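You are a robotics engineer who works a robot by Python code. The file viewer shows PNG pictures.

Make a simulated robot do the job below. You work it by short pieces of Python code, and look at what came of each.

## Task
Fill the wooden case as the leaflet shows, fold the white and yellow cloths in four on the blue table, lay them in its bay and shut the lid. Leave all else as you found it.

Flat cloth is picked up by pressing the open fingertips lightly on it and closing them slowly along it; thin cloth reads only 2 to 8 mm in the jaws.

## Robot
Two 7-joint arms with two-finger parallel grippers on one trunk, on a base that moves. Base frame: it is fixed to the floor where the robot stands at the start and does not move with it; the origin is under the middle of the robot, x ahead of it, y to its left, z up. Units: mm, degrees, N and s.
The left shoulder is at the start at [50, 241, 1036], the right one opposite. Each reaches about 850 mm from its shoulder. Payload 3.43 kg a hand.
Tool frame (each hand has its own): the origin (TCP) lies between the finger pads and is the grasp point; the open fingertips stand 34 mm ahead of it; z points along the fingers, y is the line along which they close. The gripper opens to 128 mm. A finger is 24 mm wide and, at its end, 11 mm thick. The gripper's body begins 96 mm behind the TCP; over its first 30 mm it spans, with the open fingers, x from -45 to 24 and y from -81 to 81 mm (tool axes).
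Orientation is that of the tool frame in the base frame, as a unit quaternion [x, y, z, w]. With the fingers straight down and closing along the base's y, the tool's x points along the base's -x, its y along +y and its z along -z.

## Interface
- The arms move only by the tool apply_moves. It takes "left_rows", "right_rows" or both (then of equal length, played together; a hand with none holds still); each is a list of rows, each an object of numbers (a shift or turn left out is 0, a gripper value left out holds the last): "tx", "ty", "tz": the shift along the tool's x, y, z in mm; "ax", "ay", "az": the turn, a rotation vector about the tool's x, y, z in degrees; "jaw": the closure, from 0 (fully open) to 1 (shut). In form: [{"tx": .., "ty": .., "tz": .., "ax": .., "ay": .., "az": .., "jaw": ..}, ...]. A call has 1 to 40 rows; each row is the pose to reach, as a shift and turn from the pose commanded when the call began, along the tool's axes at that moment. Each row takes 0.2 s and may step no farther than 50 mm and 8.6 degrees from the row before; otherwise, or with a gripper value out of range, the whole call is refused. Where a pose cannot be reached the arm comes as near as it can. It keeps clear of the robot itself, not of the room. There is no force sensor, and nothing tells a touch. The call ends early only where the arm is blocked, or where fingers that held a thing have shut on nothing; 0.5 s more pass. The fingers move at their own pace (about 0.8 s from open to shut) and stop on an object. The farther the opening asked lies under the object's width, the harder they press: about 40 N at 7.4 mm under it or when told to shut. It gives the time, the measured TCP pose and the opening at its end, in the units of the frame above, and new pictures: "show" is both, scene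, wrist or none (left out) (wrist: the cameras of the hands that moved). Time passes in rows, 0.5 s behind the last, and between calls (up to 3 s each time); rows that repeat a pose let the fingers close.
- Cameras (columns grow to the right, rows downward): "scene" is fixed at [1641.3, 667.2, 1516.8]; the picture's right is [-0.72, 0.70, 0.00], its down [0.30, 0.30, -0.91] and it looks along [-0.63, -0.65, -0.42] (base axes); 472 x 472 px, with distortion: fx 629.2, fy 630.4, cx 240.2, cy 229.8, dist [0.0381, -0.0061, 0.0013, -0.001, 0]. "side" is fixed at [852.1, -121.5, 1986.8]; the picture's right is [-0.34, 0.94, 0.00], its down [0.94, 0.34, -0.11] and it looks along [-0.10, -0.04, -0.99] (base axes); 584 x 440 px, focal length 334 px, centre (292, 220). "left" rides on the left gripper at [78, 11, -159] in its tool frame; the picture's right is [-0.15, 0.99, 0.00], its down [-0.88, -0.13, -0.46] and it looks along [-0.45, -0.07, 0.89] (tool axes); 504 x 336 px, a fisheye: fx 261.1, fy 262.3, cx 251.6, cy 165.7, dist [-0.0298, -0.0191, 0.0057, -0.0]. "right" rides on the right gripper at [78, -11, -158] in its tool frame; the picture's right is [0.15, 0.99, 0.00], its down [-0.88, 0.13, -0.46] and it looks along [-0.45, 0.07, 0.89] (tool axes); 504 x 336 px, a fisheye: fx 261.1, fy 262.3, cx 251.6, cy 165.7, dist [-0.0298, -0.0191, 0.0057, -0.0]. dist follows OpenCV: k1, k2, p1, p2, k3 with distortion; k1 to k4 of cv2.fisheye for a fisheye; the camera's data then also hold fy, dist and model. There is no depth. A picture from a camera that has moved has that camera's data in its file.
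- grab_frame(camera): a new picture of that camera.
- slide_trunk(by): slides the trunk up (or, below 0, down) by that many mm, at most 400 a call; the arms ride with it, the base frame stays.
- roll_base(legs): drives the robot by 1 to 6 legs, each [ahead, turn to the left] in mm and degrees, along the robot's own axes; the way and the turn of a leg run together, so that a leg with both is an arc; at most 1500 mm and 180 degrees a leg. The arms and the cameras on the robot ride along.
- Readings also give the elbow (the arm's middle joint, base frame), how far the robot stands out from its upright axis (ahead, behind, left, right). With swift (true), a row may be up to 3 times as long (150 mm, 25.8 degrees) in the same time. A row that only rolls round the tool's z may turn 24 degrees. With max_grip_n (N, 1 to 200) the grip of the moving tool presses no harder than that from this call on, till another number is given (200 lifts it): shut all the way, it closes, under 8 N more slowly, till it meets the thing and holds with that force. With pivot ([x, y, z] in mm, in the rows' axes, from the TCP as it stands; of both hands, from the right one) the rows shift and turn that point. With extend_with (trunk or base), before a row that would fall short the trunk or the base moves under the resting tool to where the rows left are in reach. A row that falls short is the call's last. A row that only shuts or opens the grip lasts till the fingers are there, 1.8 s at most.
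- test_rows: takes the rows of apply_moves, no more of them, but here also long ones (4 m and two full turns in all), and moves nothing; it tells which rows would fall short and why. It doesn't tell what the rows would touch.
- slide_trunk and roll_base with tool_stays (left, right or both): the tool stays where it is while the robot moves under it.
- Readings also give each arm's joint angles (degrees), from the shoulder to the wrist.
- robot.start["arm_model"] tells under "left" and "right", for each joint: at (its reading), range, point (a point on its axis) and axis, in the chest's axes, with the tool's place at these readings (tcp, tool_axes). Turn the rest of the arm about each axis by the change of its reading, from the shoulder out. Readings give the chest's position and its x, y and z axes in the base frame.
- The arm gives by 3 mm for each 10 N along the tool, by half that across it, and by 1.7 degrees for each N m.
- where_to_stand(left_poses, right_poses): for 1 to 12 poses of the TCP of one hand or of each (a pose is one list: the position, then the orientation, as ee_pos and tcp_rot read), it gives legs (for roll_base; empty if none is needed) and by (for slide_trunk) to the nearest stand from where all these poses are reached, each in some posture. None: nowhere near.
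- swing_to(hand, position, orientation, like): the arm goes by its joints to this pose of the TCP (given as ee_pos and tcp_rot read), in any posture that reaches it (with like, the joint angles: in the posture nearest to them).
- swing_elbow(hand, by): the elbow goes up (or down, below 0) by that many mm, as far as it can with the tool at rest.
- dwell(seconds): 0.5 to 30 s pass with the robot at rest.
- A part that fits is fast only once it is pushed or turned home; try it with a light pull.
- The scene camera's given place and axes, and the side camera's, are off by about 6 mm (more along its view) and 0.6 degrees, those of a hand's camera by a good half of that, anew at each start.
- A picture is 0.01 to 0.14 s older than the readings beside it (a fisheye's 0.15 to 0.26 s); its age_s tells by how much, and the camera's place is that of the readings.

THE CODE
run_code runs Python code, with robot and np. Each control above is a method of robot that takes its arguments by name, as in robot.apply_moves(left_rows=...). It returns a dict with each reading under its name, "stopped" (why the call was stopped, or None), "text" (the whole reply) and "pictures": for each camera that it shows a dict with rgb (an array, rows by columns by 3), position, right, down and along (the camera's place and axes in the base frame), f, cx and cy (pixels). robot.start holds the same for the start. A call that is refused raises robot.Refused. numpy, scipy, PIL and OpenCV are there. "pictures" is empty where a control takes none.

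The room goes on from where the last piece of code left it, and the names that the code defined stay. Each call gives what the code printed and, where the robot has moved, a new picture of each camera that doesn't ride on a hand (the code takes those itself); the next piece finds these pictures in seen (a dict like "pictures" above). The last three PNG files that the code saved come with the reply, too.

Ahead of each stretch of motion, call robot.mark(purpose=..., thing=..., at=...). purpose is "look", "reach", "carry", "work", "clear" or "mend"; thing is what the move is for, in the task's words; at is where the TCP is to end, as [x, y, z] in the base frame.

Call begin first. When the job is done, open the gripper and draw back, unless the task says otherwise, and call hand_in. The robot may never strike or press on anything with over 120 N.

Request:
begin()

```text
The code runs in /workdir/runs/start0.
time: 0.0
left_ee_pos: [370.5, -39.6, 1183.6]
left_tcp_rot: [0.0, 1.0, 0.001, 0.001]
left_opening: 128.1
left_joint angles: [150.5, -7.9, -113.0, 48.0, 154.1, -110.7, 55.2]
left_elbow: [207.0, 180.0, 1297.0]
right_ee_pos: [303.4, -319.7, 1123.0]
right_tcp_rot: [0.001, 1.0, 0.0, 0.001]
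right_opening: 128.1
right_joint angles: [5.5, 137.0, 27.2, 101.2, -35.3, 104.2, -151.5]
right_elbow: [45.0, -446.0, 1269.0]
trunk travel left (down, up): [-207.0, 194.0]
robot x, y, heading: [-0.6, -0.6, 0.2]
stands out: [420.0, 280.0, 300.0, 520.0]
chest position: [0.0, 0.0, 1035.6]
chest axes: [[1.0, 0.0, 0.0], [0.0, 1.0, 0.0], [0.0, 0.0, 1.0]]
at 0 s; pictures: scene, side
```

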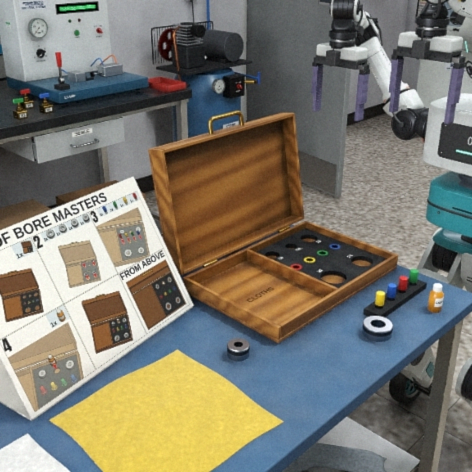

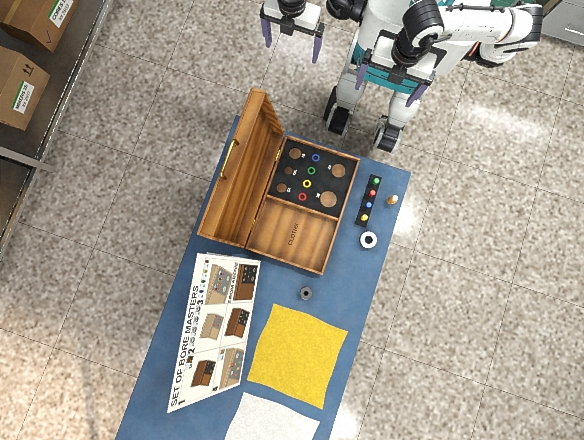

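```python
import numpy as np, cv2, json
from PIL import Image
print(robot.start.keys())
print({k:(v if k not in('pictures','arm_model','text') else '...') for k,v in robot.start.items()})
print(robot.start['arm_model'])
for k,p in robot.start['pictures'].items():
    print(k,{a:(b if a!='rgb' else b.shape) for a,b in p.items()})
def save(p,name,scale=3,crop=None):
    im=Image.fromarray(p['rgb'] if isinstance(p,dict) else p)
    if crop: im=im.crop(crop)
    im=im.resize((int(im.width*scale),int(im.height*scale)),Image.LANCZOS)
    im.save(name)
P=robot.start['pictures']
save(P['scene'],'a.png',3)
save(P['side'],'b.png',4,(140,70,430,440))
l=robot.grab_frame(camera='left'); r=robot.grab_frame(camera='right')
print(l.keys())
im=np.vstack([l['pictures']['left']['rgb'],r['pictures']['right']['rgb']]); save(im,'c.png',2)
```

```text
dict_keys(['stopped', 'text', 'time', 'left_ee_pos', 'left_tcp_rot', 'left_opening', 'left_joint angles', 'left_elbow', 'right_ee_pos', 'right_tcp_rot', 'right_opening', 'right_joint angles', 'right_elbow', 'trunk travel left (down, up)', 'robot x, y, heading', 'stands out', 'chest position', 'chest axes', 'pictures', 'arm_model'])
{'stopped': None, 'text': '...', 'time': 0.0, 'left_ee_pos': [370.5, -39.6, 1183.6], 'left_tcp_rot': [0.0, 1.0, 0.001, 0.001], 'left_opening': 128.1, 'left_joint angles': [150.5, -7.9, -113.0, 48.0, 154.1, -110.7, 55.2], 'left_elbow': [207.0, 180.0, 1297.0], 'right_ee_pos': [303.4, -319.7, 1123.0], 'right_tcp_rot': [0.001, 1.0, 0.0, 0.001], 'right_opening': 128.1, 'right_joint angles': [5.5, 137.0, 27.2, 101.2, -35.3, 104.2, -151.5], 'right_elbow': [45.0, -446.0, 1269.0], 'trunk travel left (down, up)': [-207.0, 194.0], 'robot x, y, heading': [-0.6, -0.6, 0.2], 'stands out': [420.0, 280.0, 300.0, 520.0], 'chest position':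 [0.0, 0.0, 1035.6], 'chest axes': [[1.0, 0.0, 0.0], [0.0, 1.0, 0.0], [0.0, 0.0, 1.0]], 'pictures': '...', 'arm_model': '...'}
{'left': {'at': [150.52, -7.88, -113.02, 47.95, 154.13, -110.72, 55.24], 'range': [[-66.0, 170.0], [-23.0, 147.0], [-147.0, 147.0], [2.0, 144.0], [-164.0, 164.0], [-115.0, 115.0], [-172.0, 172.0]], 'point': [[50.0, 176.8, 0.0], [50.0, 241.2, 0.0], [95.3, 228.4, 80.2], [206.7, 180.4, 261.3], [261.4, 116.8, 312.0], [370.2, -40.1, 384.0], [370.2, -40.0, 329.0]], 'axis': [[0.0, -1.0, 0.0], [-0.8705, 0.0, 0.4922], [-0.4875, 0.1371, -0.8623], [0.8276, 0.3873, -0.4063], [-0.5332, 0.7689, -0.353], [-0.8213, -0.5705, -0.0022], [-0.0013, -0.002, 1.0]], 'slides': [False, False, False, False, False, False, False], 'tcp': [370.5, -39.6, 148.0], 'tool_axes': [[-1.0, -0.0005, -0.0013], [-0.0005, 1.0, 0.002], [0.0013, 0.002, -1.0]]}, 'right': {'at': [5.5, 136.98, 27.24, 101.23, -35.33, 104.21, -151.47], 'range': [[-66.0, 170.0], [-23.0, 147.0], [-147.0, 147.0], [2.0, 144.0], [-164.0, 164.0], [-115.0, 115.0], [-172.0, 172.0]], 'point': [[50.0, -176.7, 0.0], [50.0, -241.1, 0.0], [43.5, -304.6, 67.7], [45.4, -446.0, 233.5], [129.1, -413.8, 273.0], [303.0, -319.7, 323.4], [303.1, -319.7, 268.4]], 'axis': [[0.0, -1.0, 0.0], [-0.9954, 0.0, -0.0959], [-0.0701, -0.6823, 0.7277], [-0.5138, 0.65, 0.5599], [0.8523, 0.4611, 0.2469], [-0.4757, 0.8796, -0.0006], [0.0016, 0.0002, -1.0]], 'slides': [False, False, False, False, False, False, False], 'tcp': [303.4, -319.7, 87.4], 'tool_axes': [[-1.0, 0.0021, -0.0016], [0.0021, 1.0, 0.0002], [0.0016, 0.0002, -1.0]]}}
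scene {'position': array([1641.3,  667.2, 1516.8]), 'right': array([-0.7158,  0.6983,  0.    ]), 'down': array([ 0.2953,  0.3027, -0.9062]), 'along': array([-0.6328, -0.6486, -0.4229]), 'f': 629.2, 'cx': 240.2, 'cy': 229.8, 'fy': 630.4, 'dist': array([ 0.0381, -0.0061,  0.0013, -0.001 ,  0.    ]), 'model': 'radial', 'age_s': 0.081, 'rgb': (472, 472, 3)}
right {'position': array([ 225. , -330.4, 1281.9]), 'right': array([-1.452e-01,  9.894e-01, -5.000e-04]), 'down': array([0.8797, 0.1293, 0.4578]), 'along': array([ 0.453 ,  0.066 , -0.8891]), 'f': 261.1, 'cx': 251.6, 'cy': 165.7, 'fy': 262.3, 'dist': array([-0.0298, -0.0191,  0.0057, -0.    ]), 'model': 'fisheye', 'age_s': 0.232, 'rgb': (336, 504, 3)}
left {'position': array([ 292.2,  -28.3, 1342.2]), 'right': array([0.145 , 0.9894, 0.0018]), 'down': array([ 0.8796, -0.1297,  0.4576]), 'along': array([ 0.453 , -0.0648, -0.8891]), 'f': 261.1, 'cx': 251.6, 'cy': 165.7, 'fy': 262.3, 'dist': array([-0.0298, -0.0191,  0.0057, -0.    ]), 'model': 'fisheye', 'age_s': 0.2, 'rgb': (336, 504, 3)}
side {'position': array([ 852.1, -121.5, 1986.8]), 'right': array([-0.3398,  0.9405,  0.    ]), 'down': array([ 0.9351,  0.3379, -0.1067]), 'along': array([-0.1003, -0.0363, -0.9943]), 'f': 334.3, 'cx': 292.0, 'cy': 220.0, 'age_s': 0.057, 'rgb': (440, 584, 3)}
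dict_keys(['stopped', 'text', 'taken', 'pictures'])
at 0 s; pictures: a.png, b.png, c.png
```

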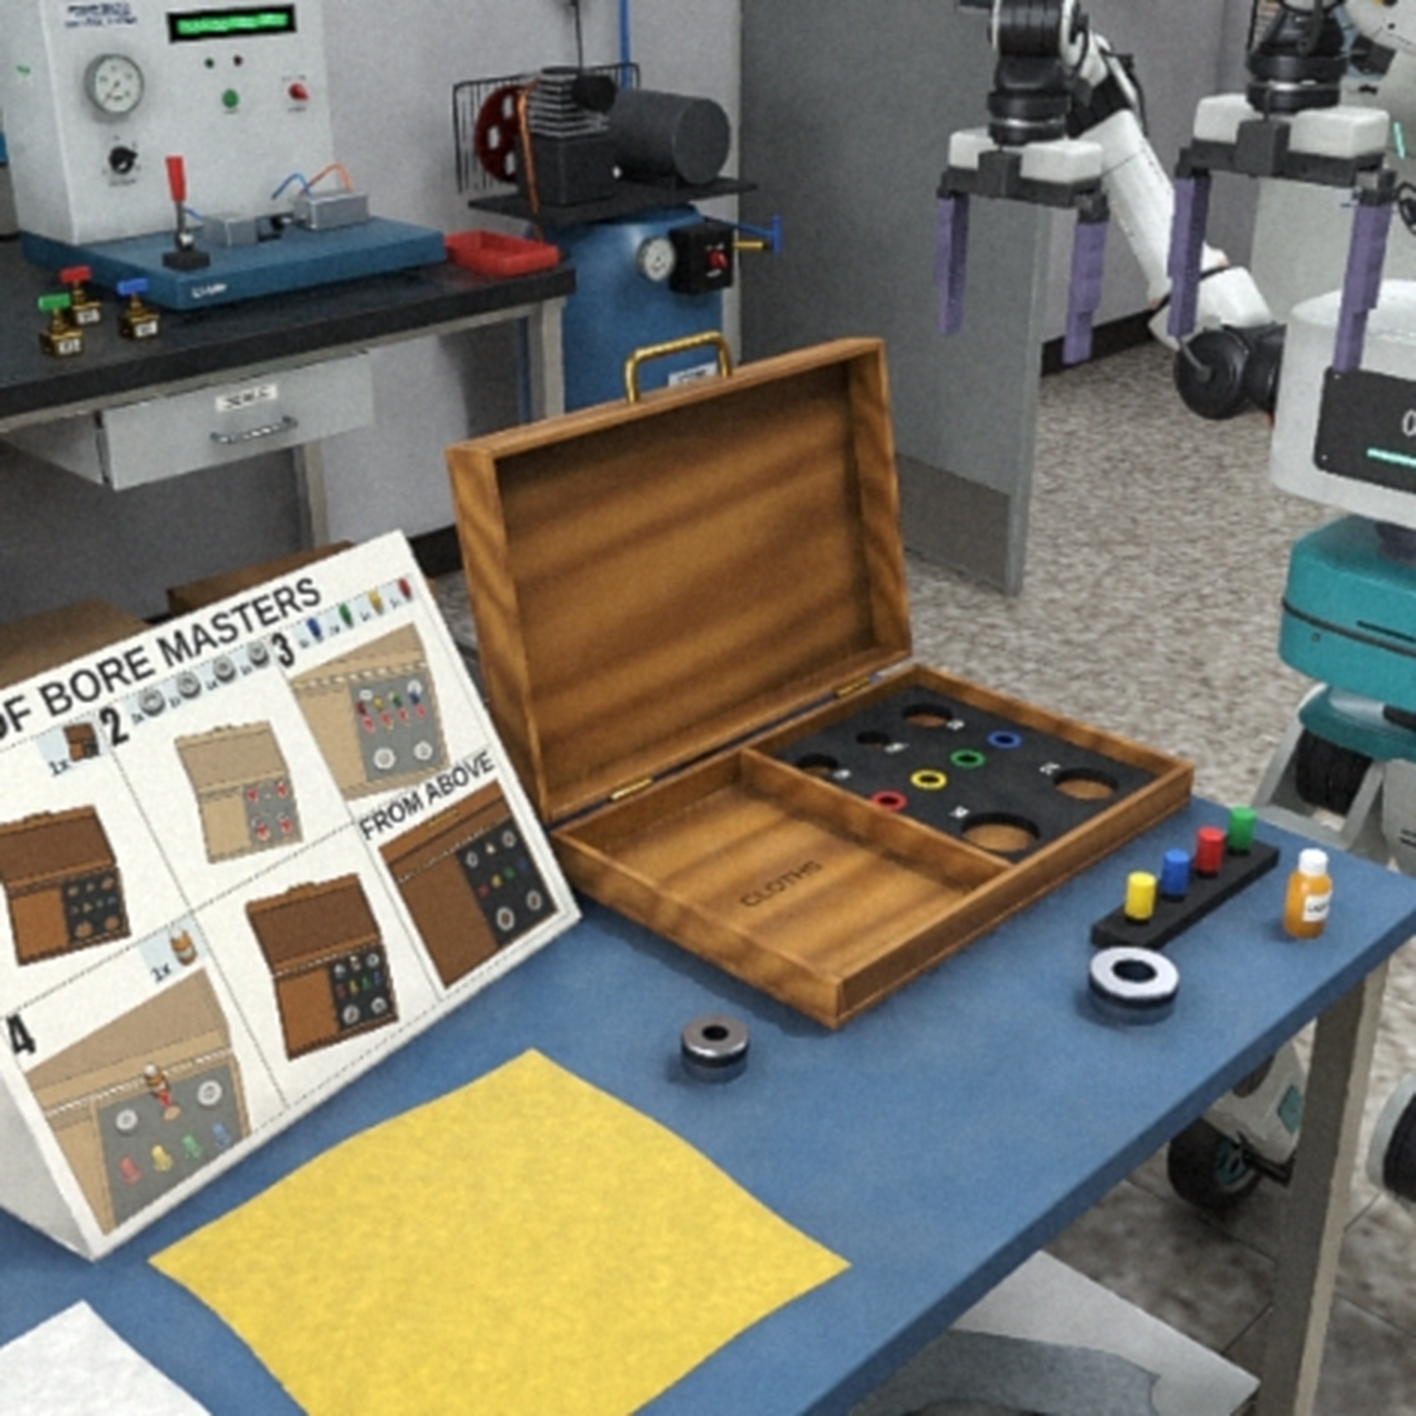

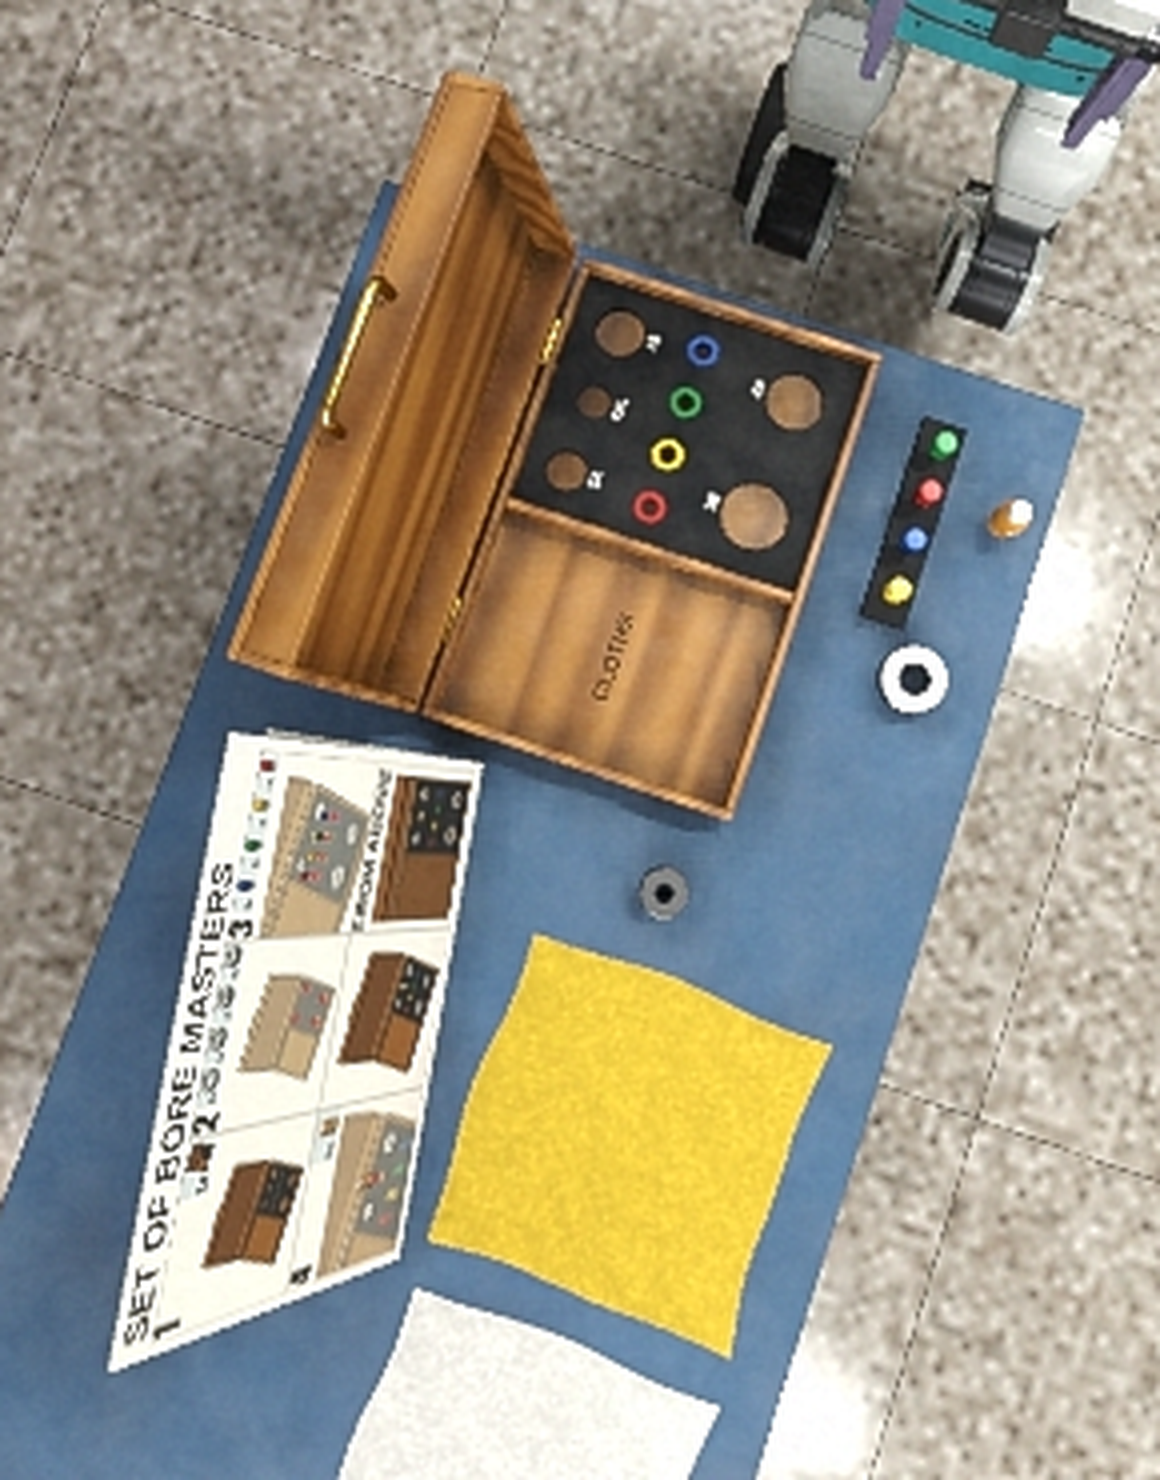

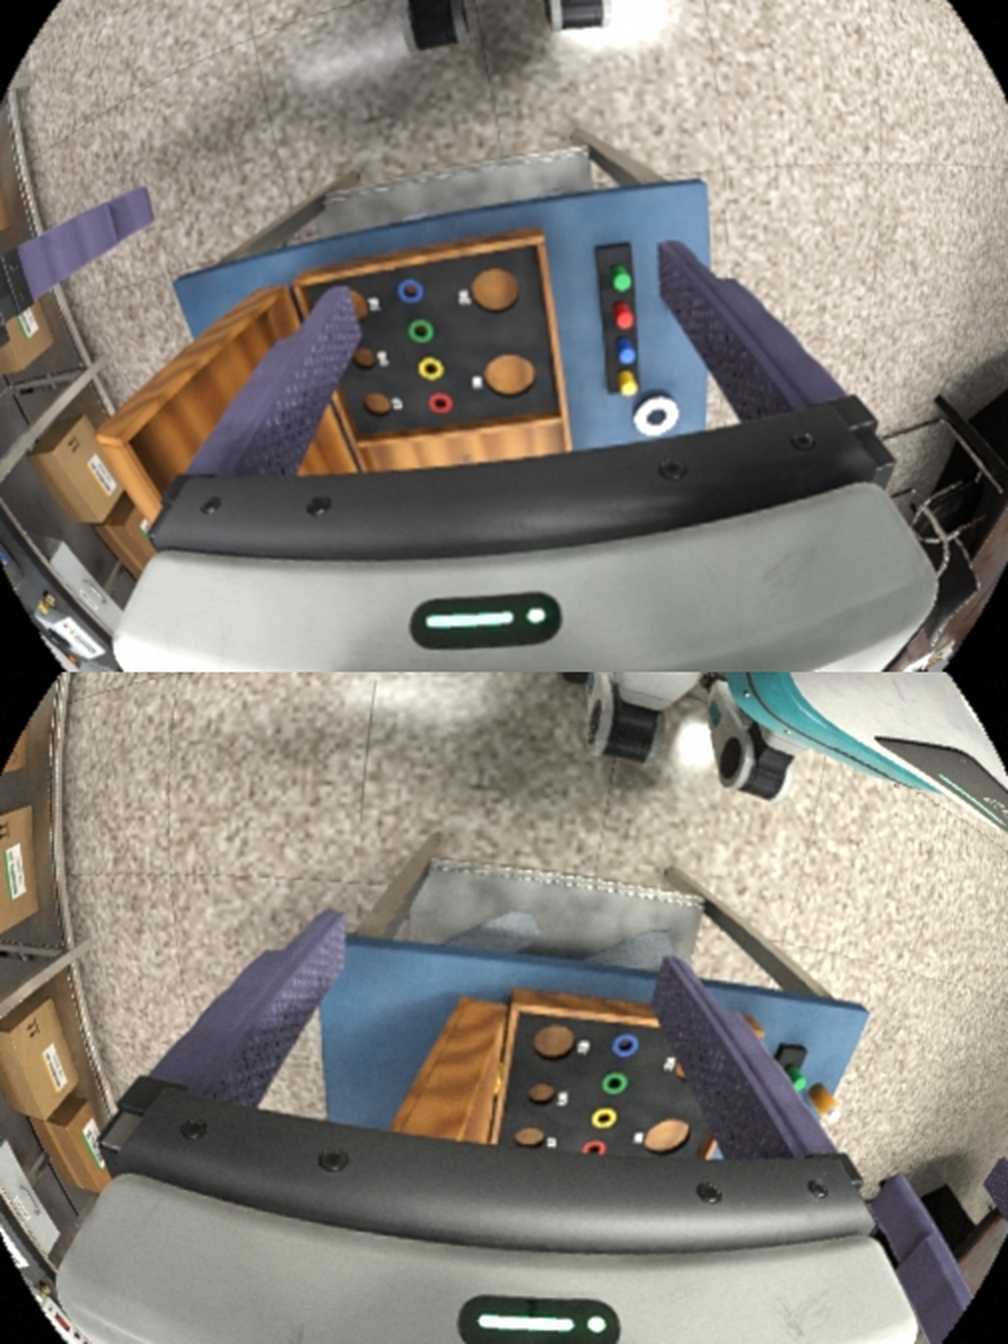

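```python
def avg(cam,n=8):
    ims=[];p=None
    for i in range(n):
        p=robot.grab_frame(camera=cam)['pictures'][cam]; ims.append(p['rgb'].astype(float))
    p=dict(p); p['rgb']=np.clip(np.mean(ims,0),0,255).astype(np.uint8); p['std']=np.std(ims,0).mean()
    return p
S0=avg('scene'); D0=avg('side'); L0=avg('left'); R0=avg('right')
print(S0['std'],D0['std'])
save(S0,'a.png',6,(0,170,200,425))
save(D0,'b.png',2.5)
im=Image.fromarray(D0['rgb']).crop((160,245,280,420)).rotate(-90,expand=True); save(np.array(im),'c.png',8)
```

```text
2.0713224053216783 1.6473382703057735
at 0 s; pictures: a.png, b.png, c.png
```

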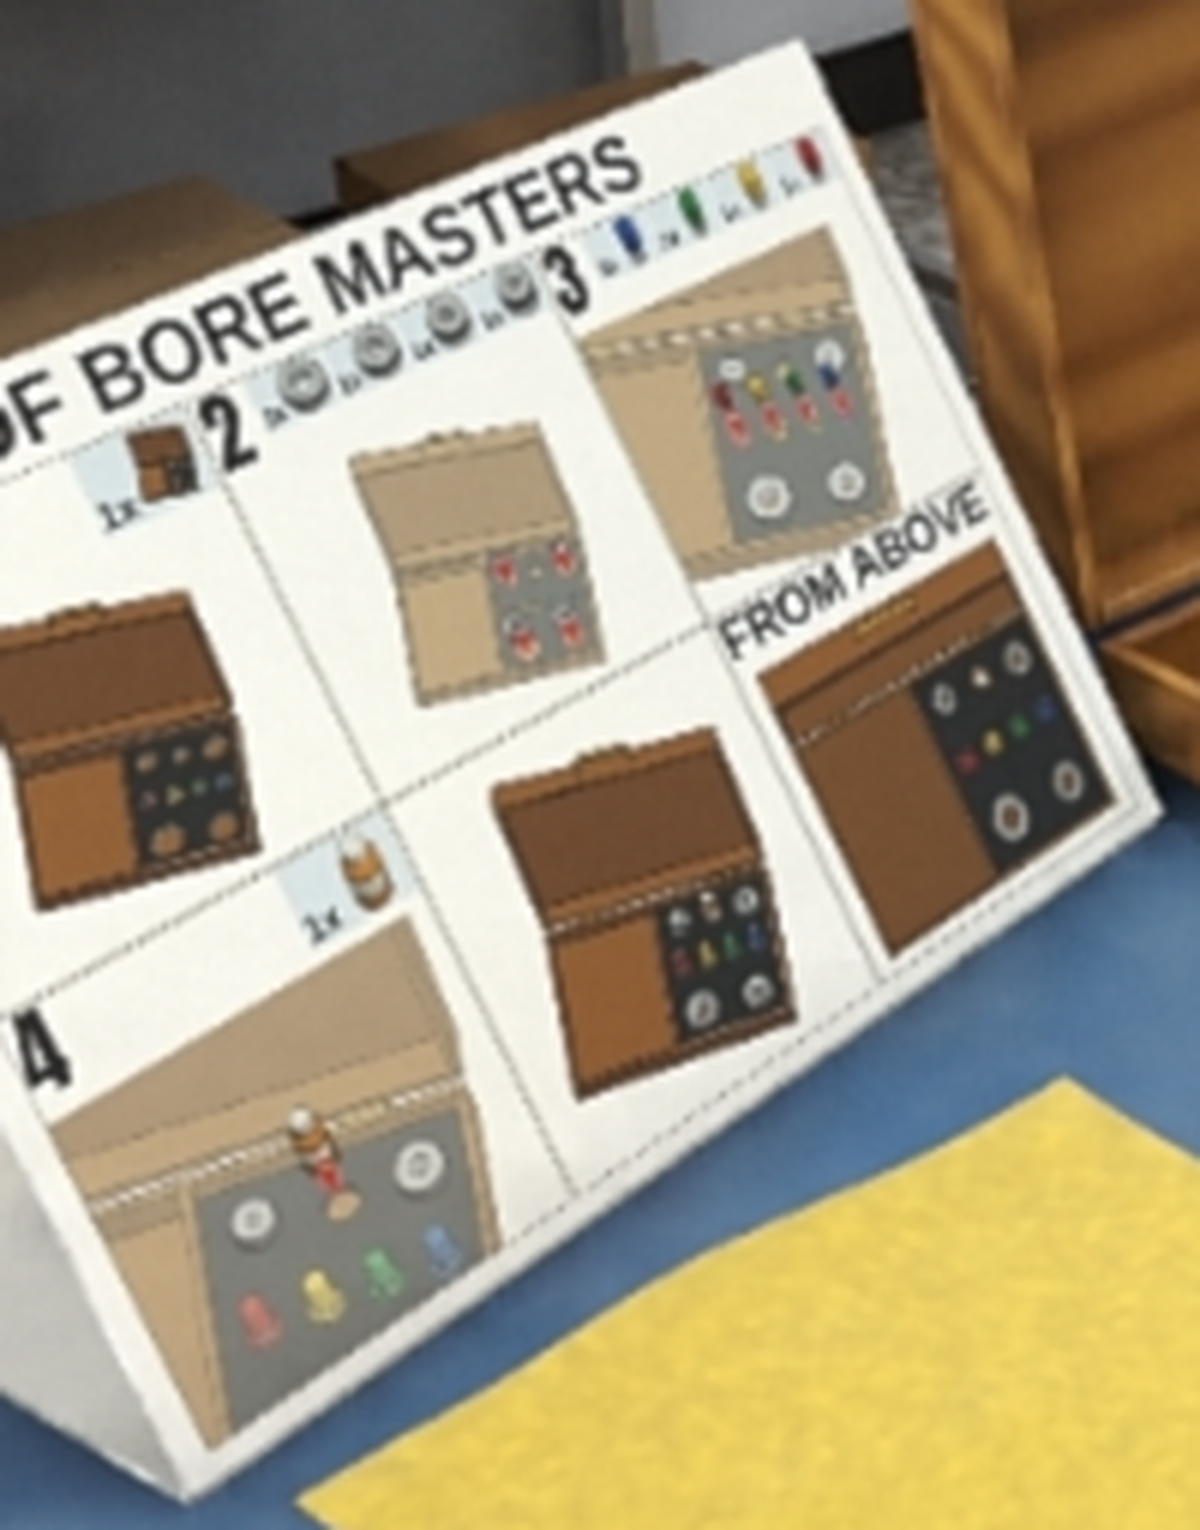

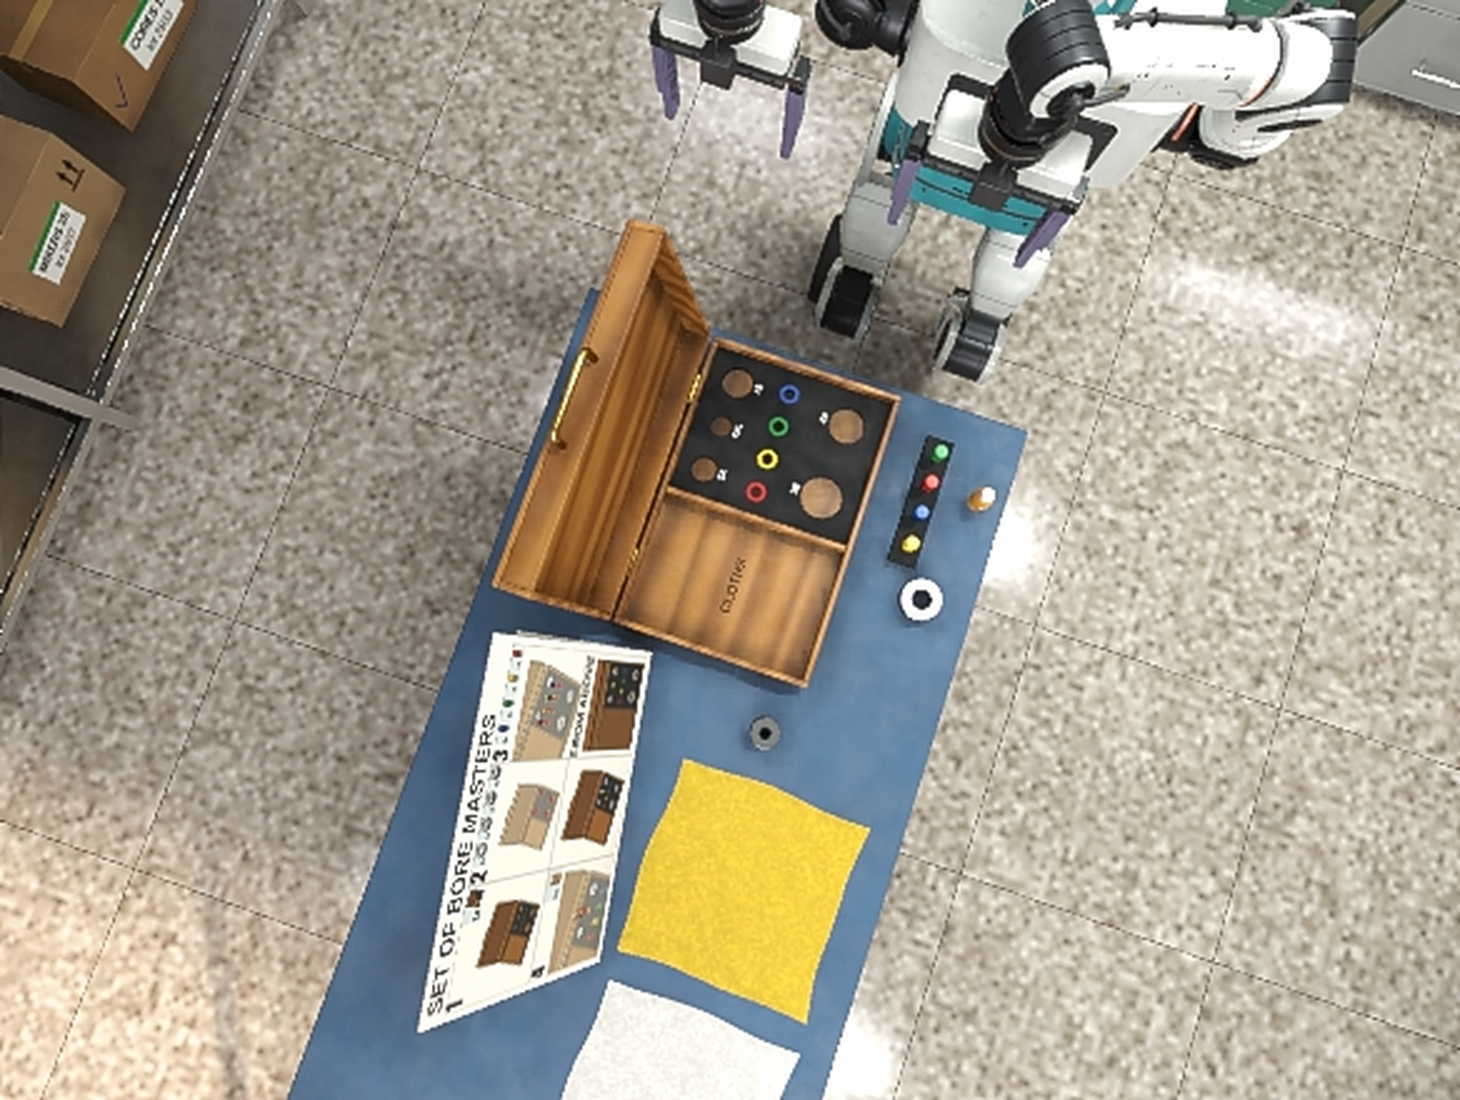

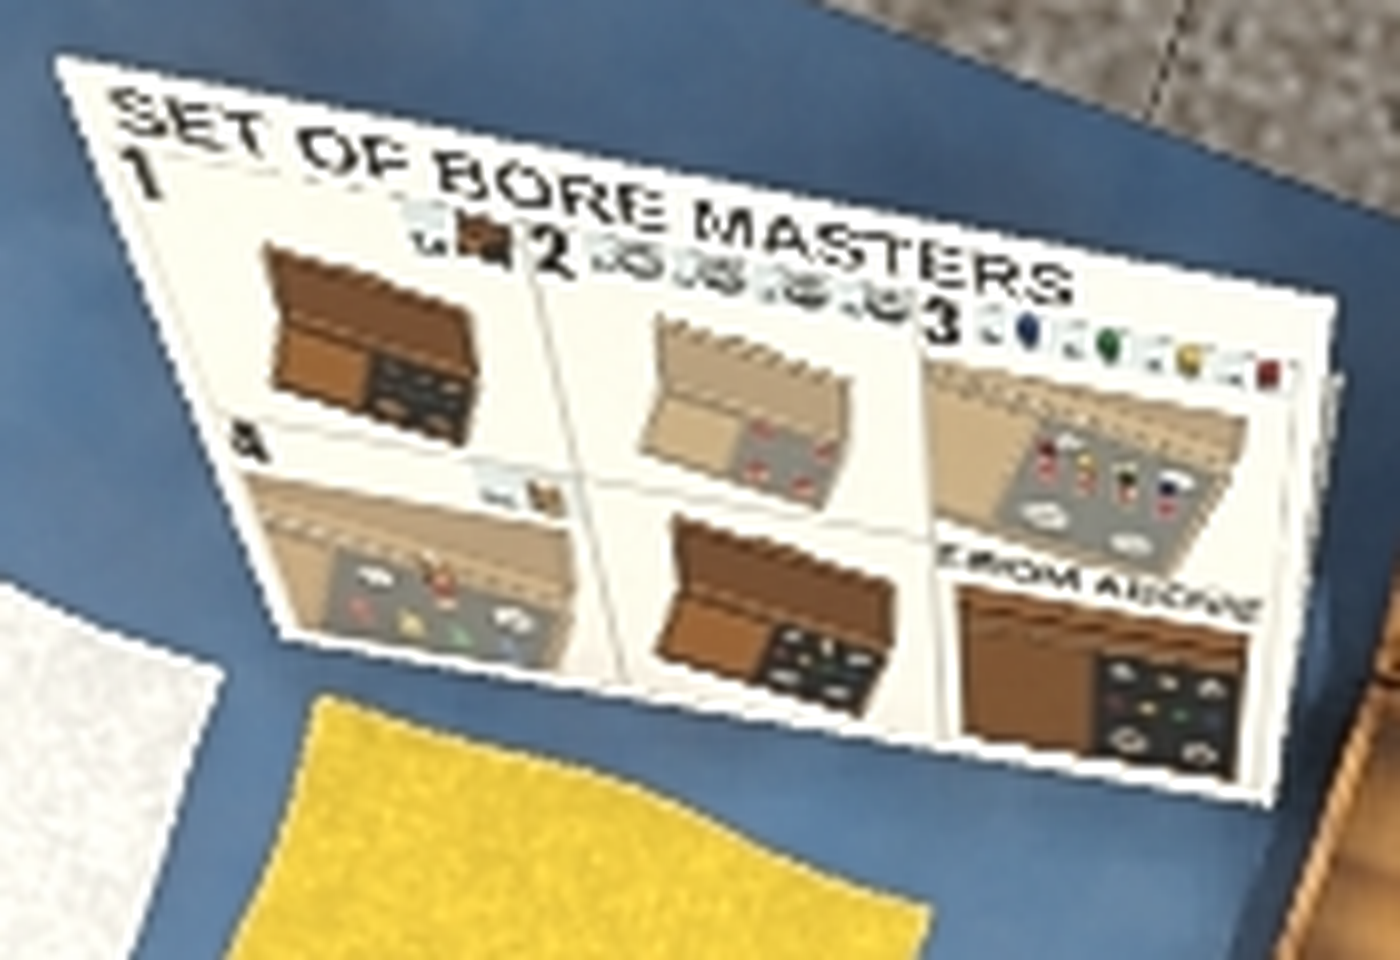

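```python
from scipy.spatial.transform import Rotation as Rot
from scipy.optimize import least_squares
def ray(p,u,v):
    fx=p['f'];fy=p.get('fy',fx)
    K=np.array([[fx,0,p['cx']],[0,fy,p['cy']],[0,0,1.]])
    m=p.get('model')
    if m=='fisheye':
        x=(u-p['cx'])/fx;y=(v-p['cy'])/fy; td=np.hypot(x,y); k=p['dist']; t=td
        for i in range(20):
            f=t*(1+k[0]*t**2+k[1]*t**4+k[2]*t**6+k[3]*t**8)-td
            df=1+3*k[0]*t**2+5*k[1]*t**4+7*k[2]*t**6+9*k[3]*t**8
            t-=f/df
        s=np.sin(t)/max(td,1e-9); d=np.array([x*s,y*s,np.cos(t)])
    elif m=='radial':
        q=cv2.undistortPoints(np.array([[[u,v]]],float),K,np.array(p['dist']))[0,0]; d=np.array([q[0],q[1],1])
    else: d=np.array([(u-p['cx'])/fx,(v-p['cy'])/fy,1])
    w=d[0]*p['right']+d[1]*p['down']+d[2]*p['along']
    return w/np.linalg.norm(w)
def proj(p,X):
    X=np.atleast_2d(np.array(X,float))-p['position']
    c=np.stack([X@p['right'],X@p['down'],X@p['along']],1)
    fx=p['f'];fy=p.get('fy',fx); m=p.get('model')
    if m=='fisheye':
        r=np.hypot(c[:,0],c[:,1]); t=np.arctan2(r,c[:,2]); k=p['dist']
        td=t*(1+k[0]*t**2+k[1]*t**4+k[2]*t**6+k[3]*t**8); s=td/np.maximum(r,1e-9); x=c[:,0]*s;y=c[:,1]*s
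    else:
        x=c[:,0]/c[:,2];y=c[:,1]/c[:,2]
        if m=='radial':
            k=p['dist'];r2=x*x+y*y;g=1+k[0]*r2+k[1]*r2**2+k[4]*r2**3
            x,y=x*g+2*k[2]*x*y+k[3]*(r2+2*x*x),y*g+k[2]*(r2+2*y*y)+2*k[3]*x*y
    return np.stack([x*fx+p['cx'],y*fy+p['cy']],1).squeeze()
def onz(p,u,v,z):
    d=ray(p,u,v); return p['position']+d*(z-p['position'][2])/d[2]
def tri(obs):
    A=np.zeros((3,3));b=np.zeros(3);L=[]
    for p,u,v in obs:
        d=ray(p,u,v);M=np.eye(3)-np.outer(d,d);A+=M;b+=M@p['position'];L.append((M,p['position']))
    X=np.linalg.solve(A,b); return X,[round(float(np.linalg.norm(M@(X-o))),1) for M,o in L]
np.set_printoptions(precision=1,suppress=True)
def s3(x,y): return (S0,(x+.5)/3-.5,(y+.5)/3-.5)
def d4(x,y): return (D0,140+(x+.5)/4-.5,70+(y+.5)/4-.5)
for n,a,b in [('yc1',(532,1049),(533,935)),('yc2',(850,1266),(832,1047)),('yc3',(149,1261),(429,1240)),('wc',(82,1301),(415,1290)),
  ('case fl',(838,982),(732,817)),('case fr',(1193,766),(881,355)),('blue',(1004,740),(703,350)),('red',(888,800),(649,507)),('ring',(1133,968),(914,679)),('ring2',(715,1033),(664,892)),
  ('gplug',(1242,812),(947,442)),('yplug',(1140,879),(899,588)),('bottle',(1313,855),(1021,511)),('lidtop1',(883,340),(500,88)),('lidtop2',(447,447),(229,655)),('leaf',(402,531),(229,733)),('leafb',(580,915),(483,765))]:
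    print(n,tri([s3(*a),d4(*b)]))
save(S0,'a.png',6,(0,0,260,180))
save(L0,'b.png',3); save(R0,'c.png',3)
```

```text
yc1 (array([1030.5, -129.4,  799.7]), [1.7, 1.7])
yc2 (array([1031.7,  145.2,  800.3]), [2.1, 2.1])
yc3 (array([1299.5, -125. ,  799.3]), [2.3, 2.3])
wc (array([1340.4, -121.5,  800.6]), [1.7, 1.7])
case fl (array([876.3,  -5.5, 837.8]), [3.4, 3.4])
case fr (array([452. , -15.9, 836.8]), [4.4, 4.4])
blue (array([ 496.5, -165.7,  821. ]), [4.7, 4.7])
red (array([ 646.6, -162.5,  822.3]), [3.8, 3.8])
ring (array([710.6, 105.5, 825.1]), [2.9, 2.9])
ring2 (array([956. , -37.1, 821.8]), [2.8, 2.8])
gplug (array([509.8,  61.6, 848.3]), [4.2, 4.2])
yplug (array([644.1,  63.8, 847.6]), [3.5, 3.5])
bottle (array([548. , 138.7, 859.3]), [3.4, 3.4])
lidtop1 (array([ 460.1, -346. , 1115.5]), [3.4, 3.4])
lidtop2 (array([ 884.7, -379.5, 1108.6]), [3.8, 3.8])
leaf (array([ 934.9, -372.1, 1061.1]), [1.9, 1.9])
leafb (array([ 908.9, -222.4,  805.1]), [3.5, 3.5])
at 0 s; pictures: a.png, b.png, c.png
```

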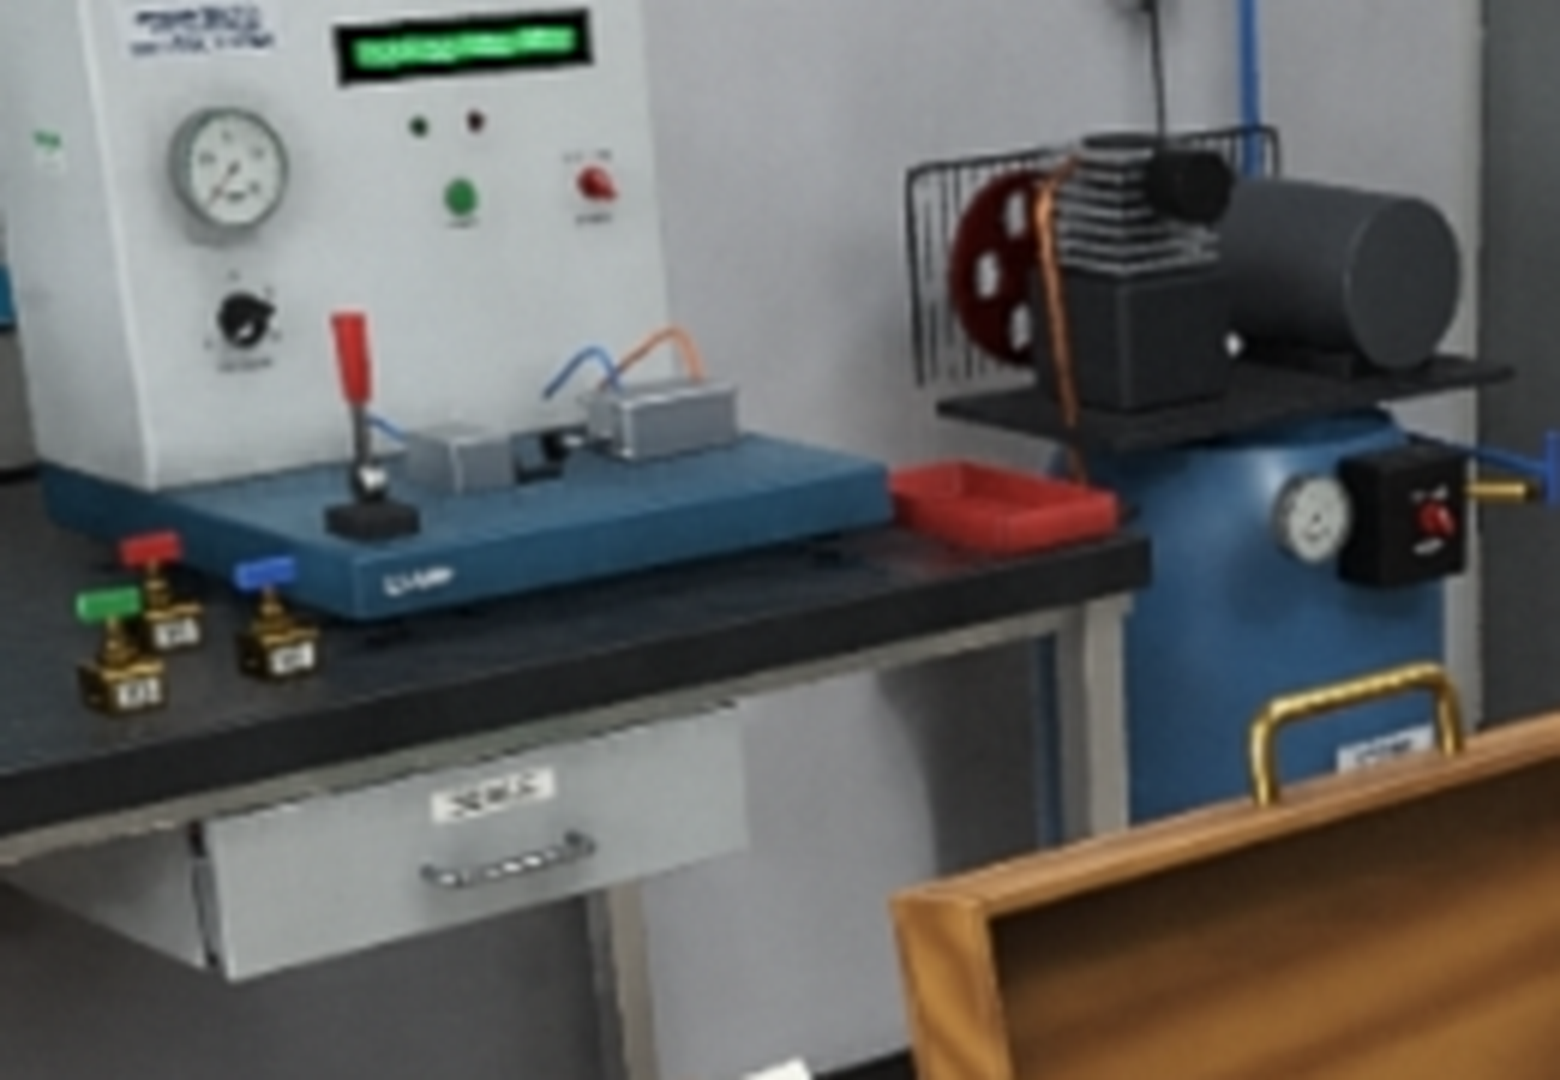

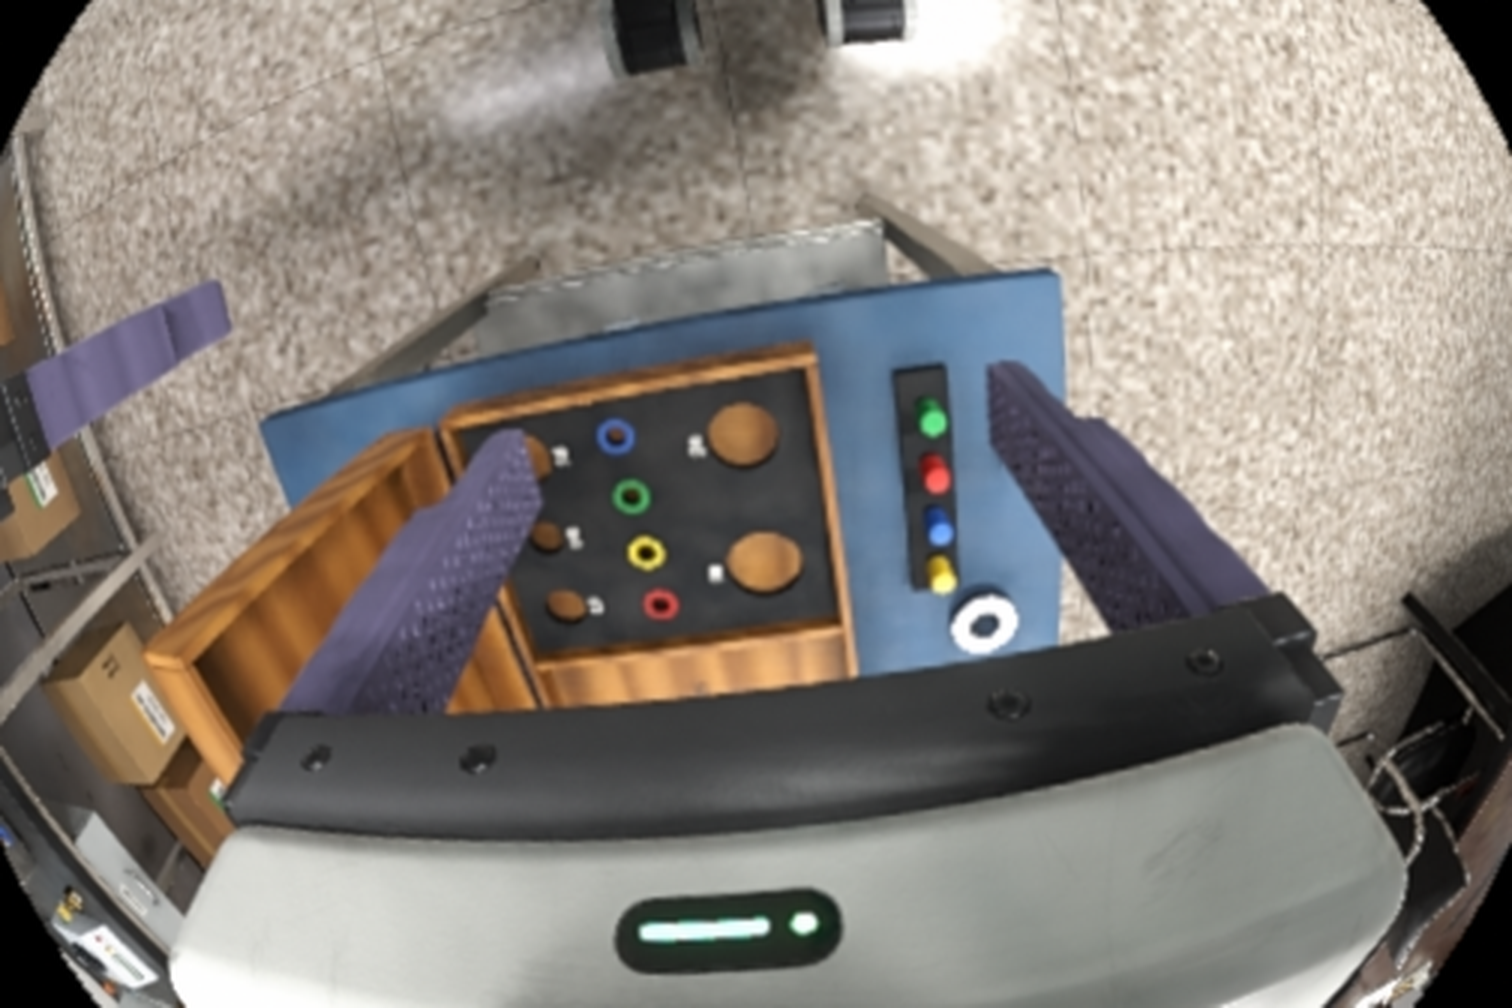

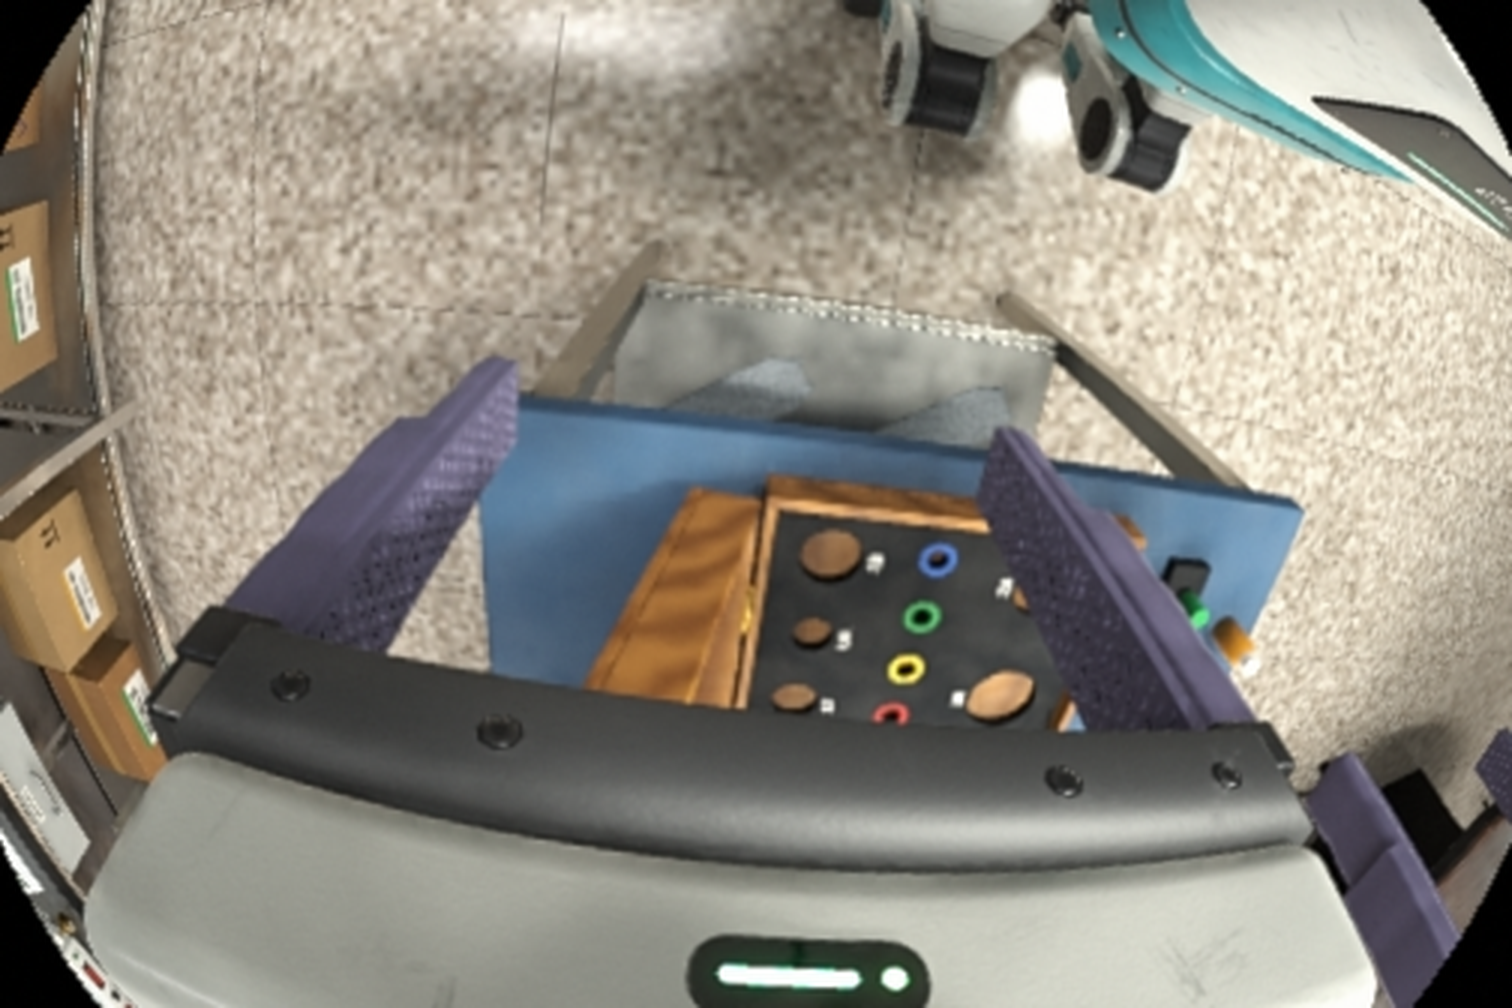

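```python
def ortho(p,z,xr,yr,s=1.0,grid=100):
    # image: up=+x? columns: x increasing to the left when seen from +y side; use simple map: col=x, row=-y
    xs=np.arange(xr[0],xr[1],1/s); ys=np.arange(yr[1],yr[0],-1/s)
    X,Y=np.meshgrid(xs,ys); Pn=np.stack([X.ravel(),Y.ravel(),np.full(X.size,z)],1)
    uv=proj(p,Pn).astype(np.float32)
    bad=((Pn-p['position'])@p['along'])<0; uv[bad]=-10
    im=cv2.remap(p['rgb'],uv[:,0].reshape(X.shape),uv[:,1].reshape(X.shape),cv2.INTER_CUBIC)
    if grid:
        for x in np.arange(np.ceil(xr[0]/grid)*grid,xr[1],grid):
            c=int(round((x-xr[0])*s)); ov=im.copy(); cv2.line(ov,(c,0),(c,im.shape[0]),(255,0,255),1); im=cv2.addWeighted(im,.65,ov,.35,0); cv2.putText(im,str(int(x)),(c+2,12),0,0.4,(255,0,255),1)
        for y in np.arange(np.ceil(yr[0]/grid)*grid,yr[1],grid):
            c=int(round((yr[1]-y)*s)); ov=im.copy(); cv2.line(ov,(0,c),(im.shape[1],c),(255,0,255),1); im=cv2.addWeighted(im,.65,ov,.35,0); cv2.putText(im,str(int(y)),(2,c-2),0,0.4,(255,0,255),1)
    return im
Image.fromarray(ortho(D0,800,(200,1900),(-800,500),0.85)).save('a.png')
Image.fromarray(ortho(D0,0,(-900,2400),(-2000,1900),0.35,200)).save('b.png')
save(S0,'c.png',5,(240,270,472,472))
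```

```text
at 0 s; pictures: a.png, b.png, c.png
```

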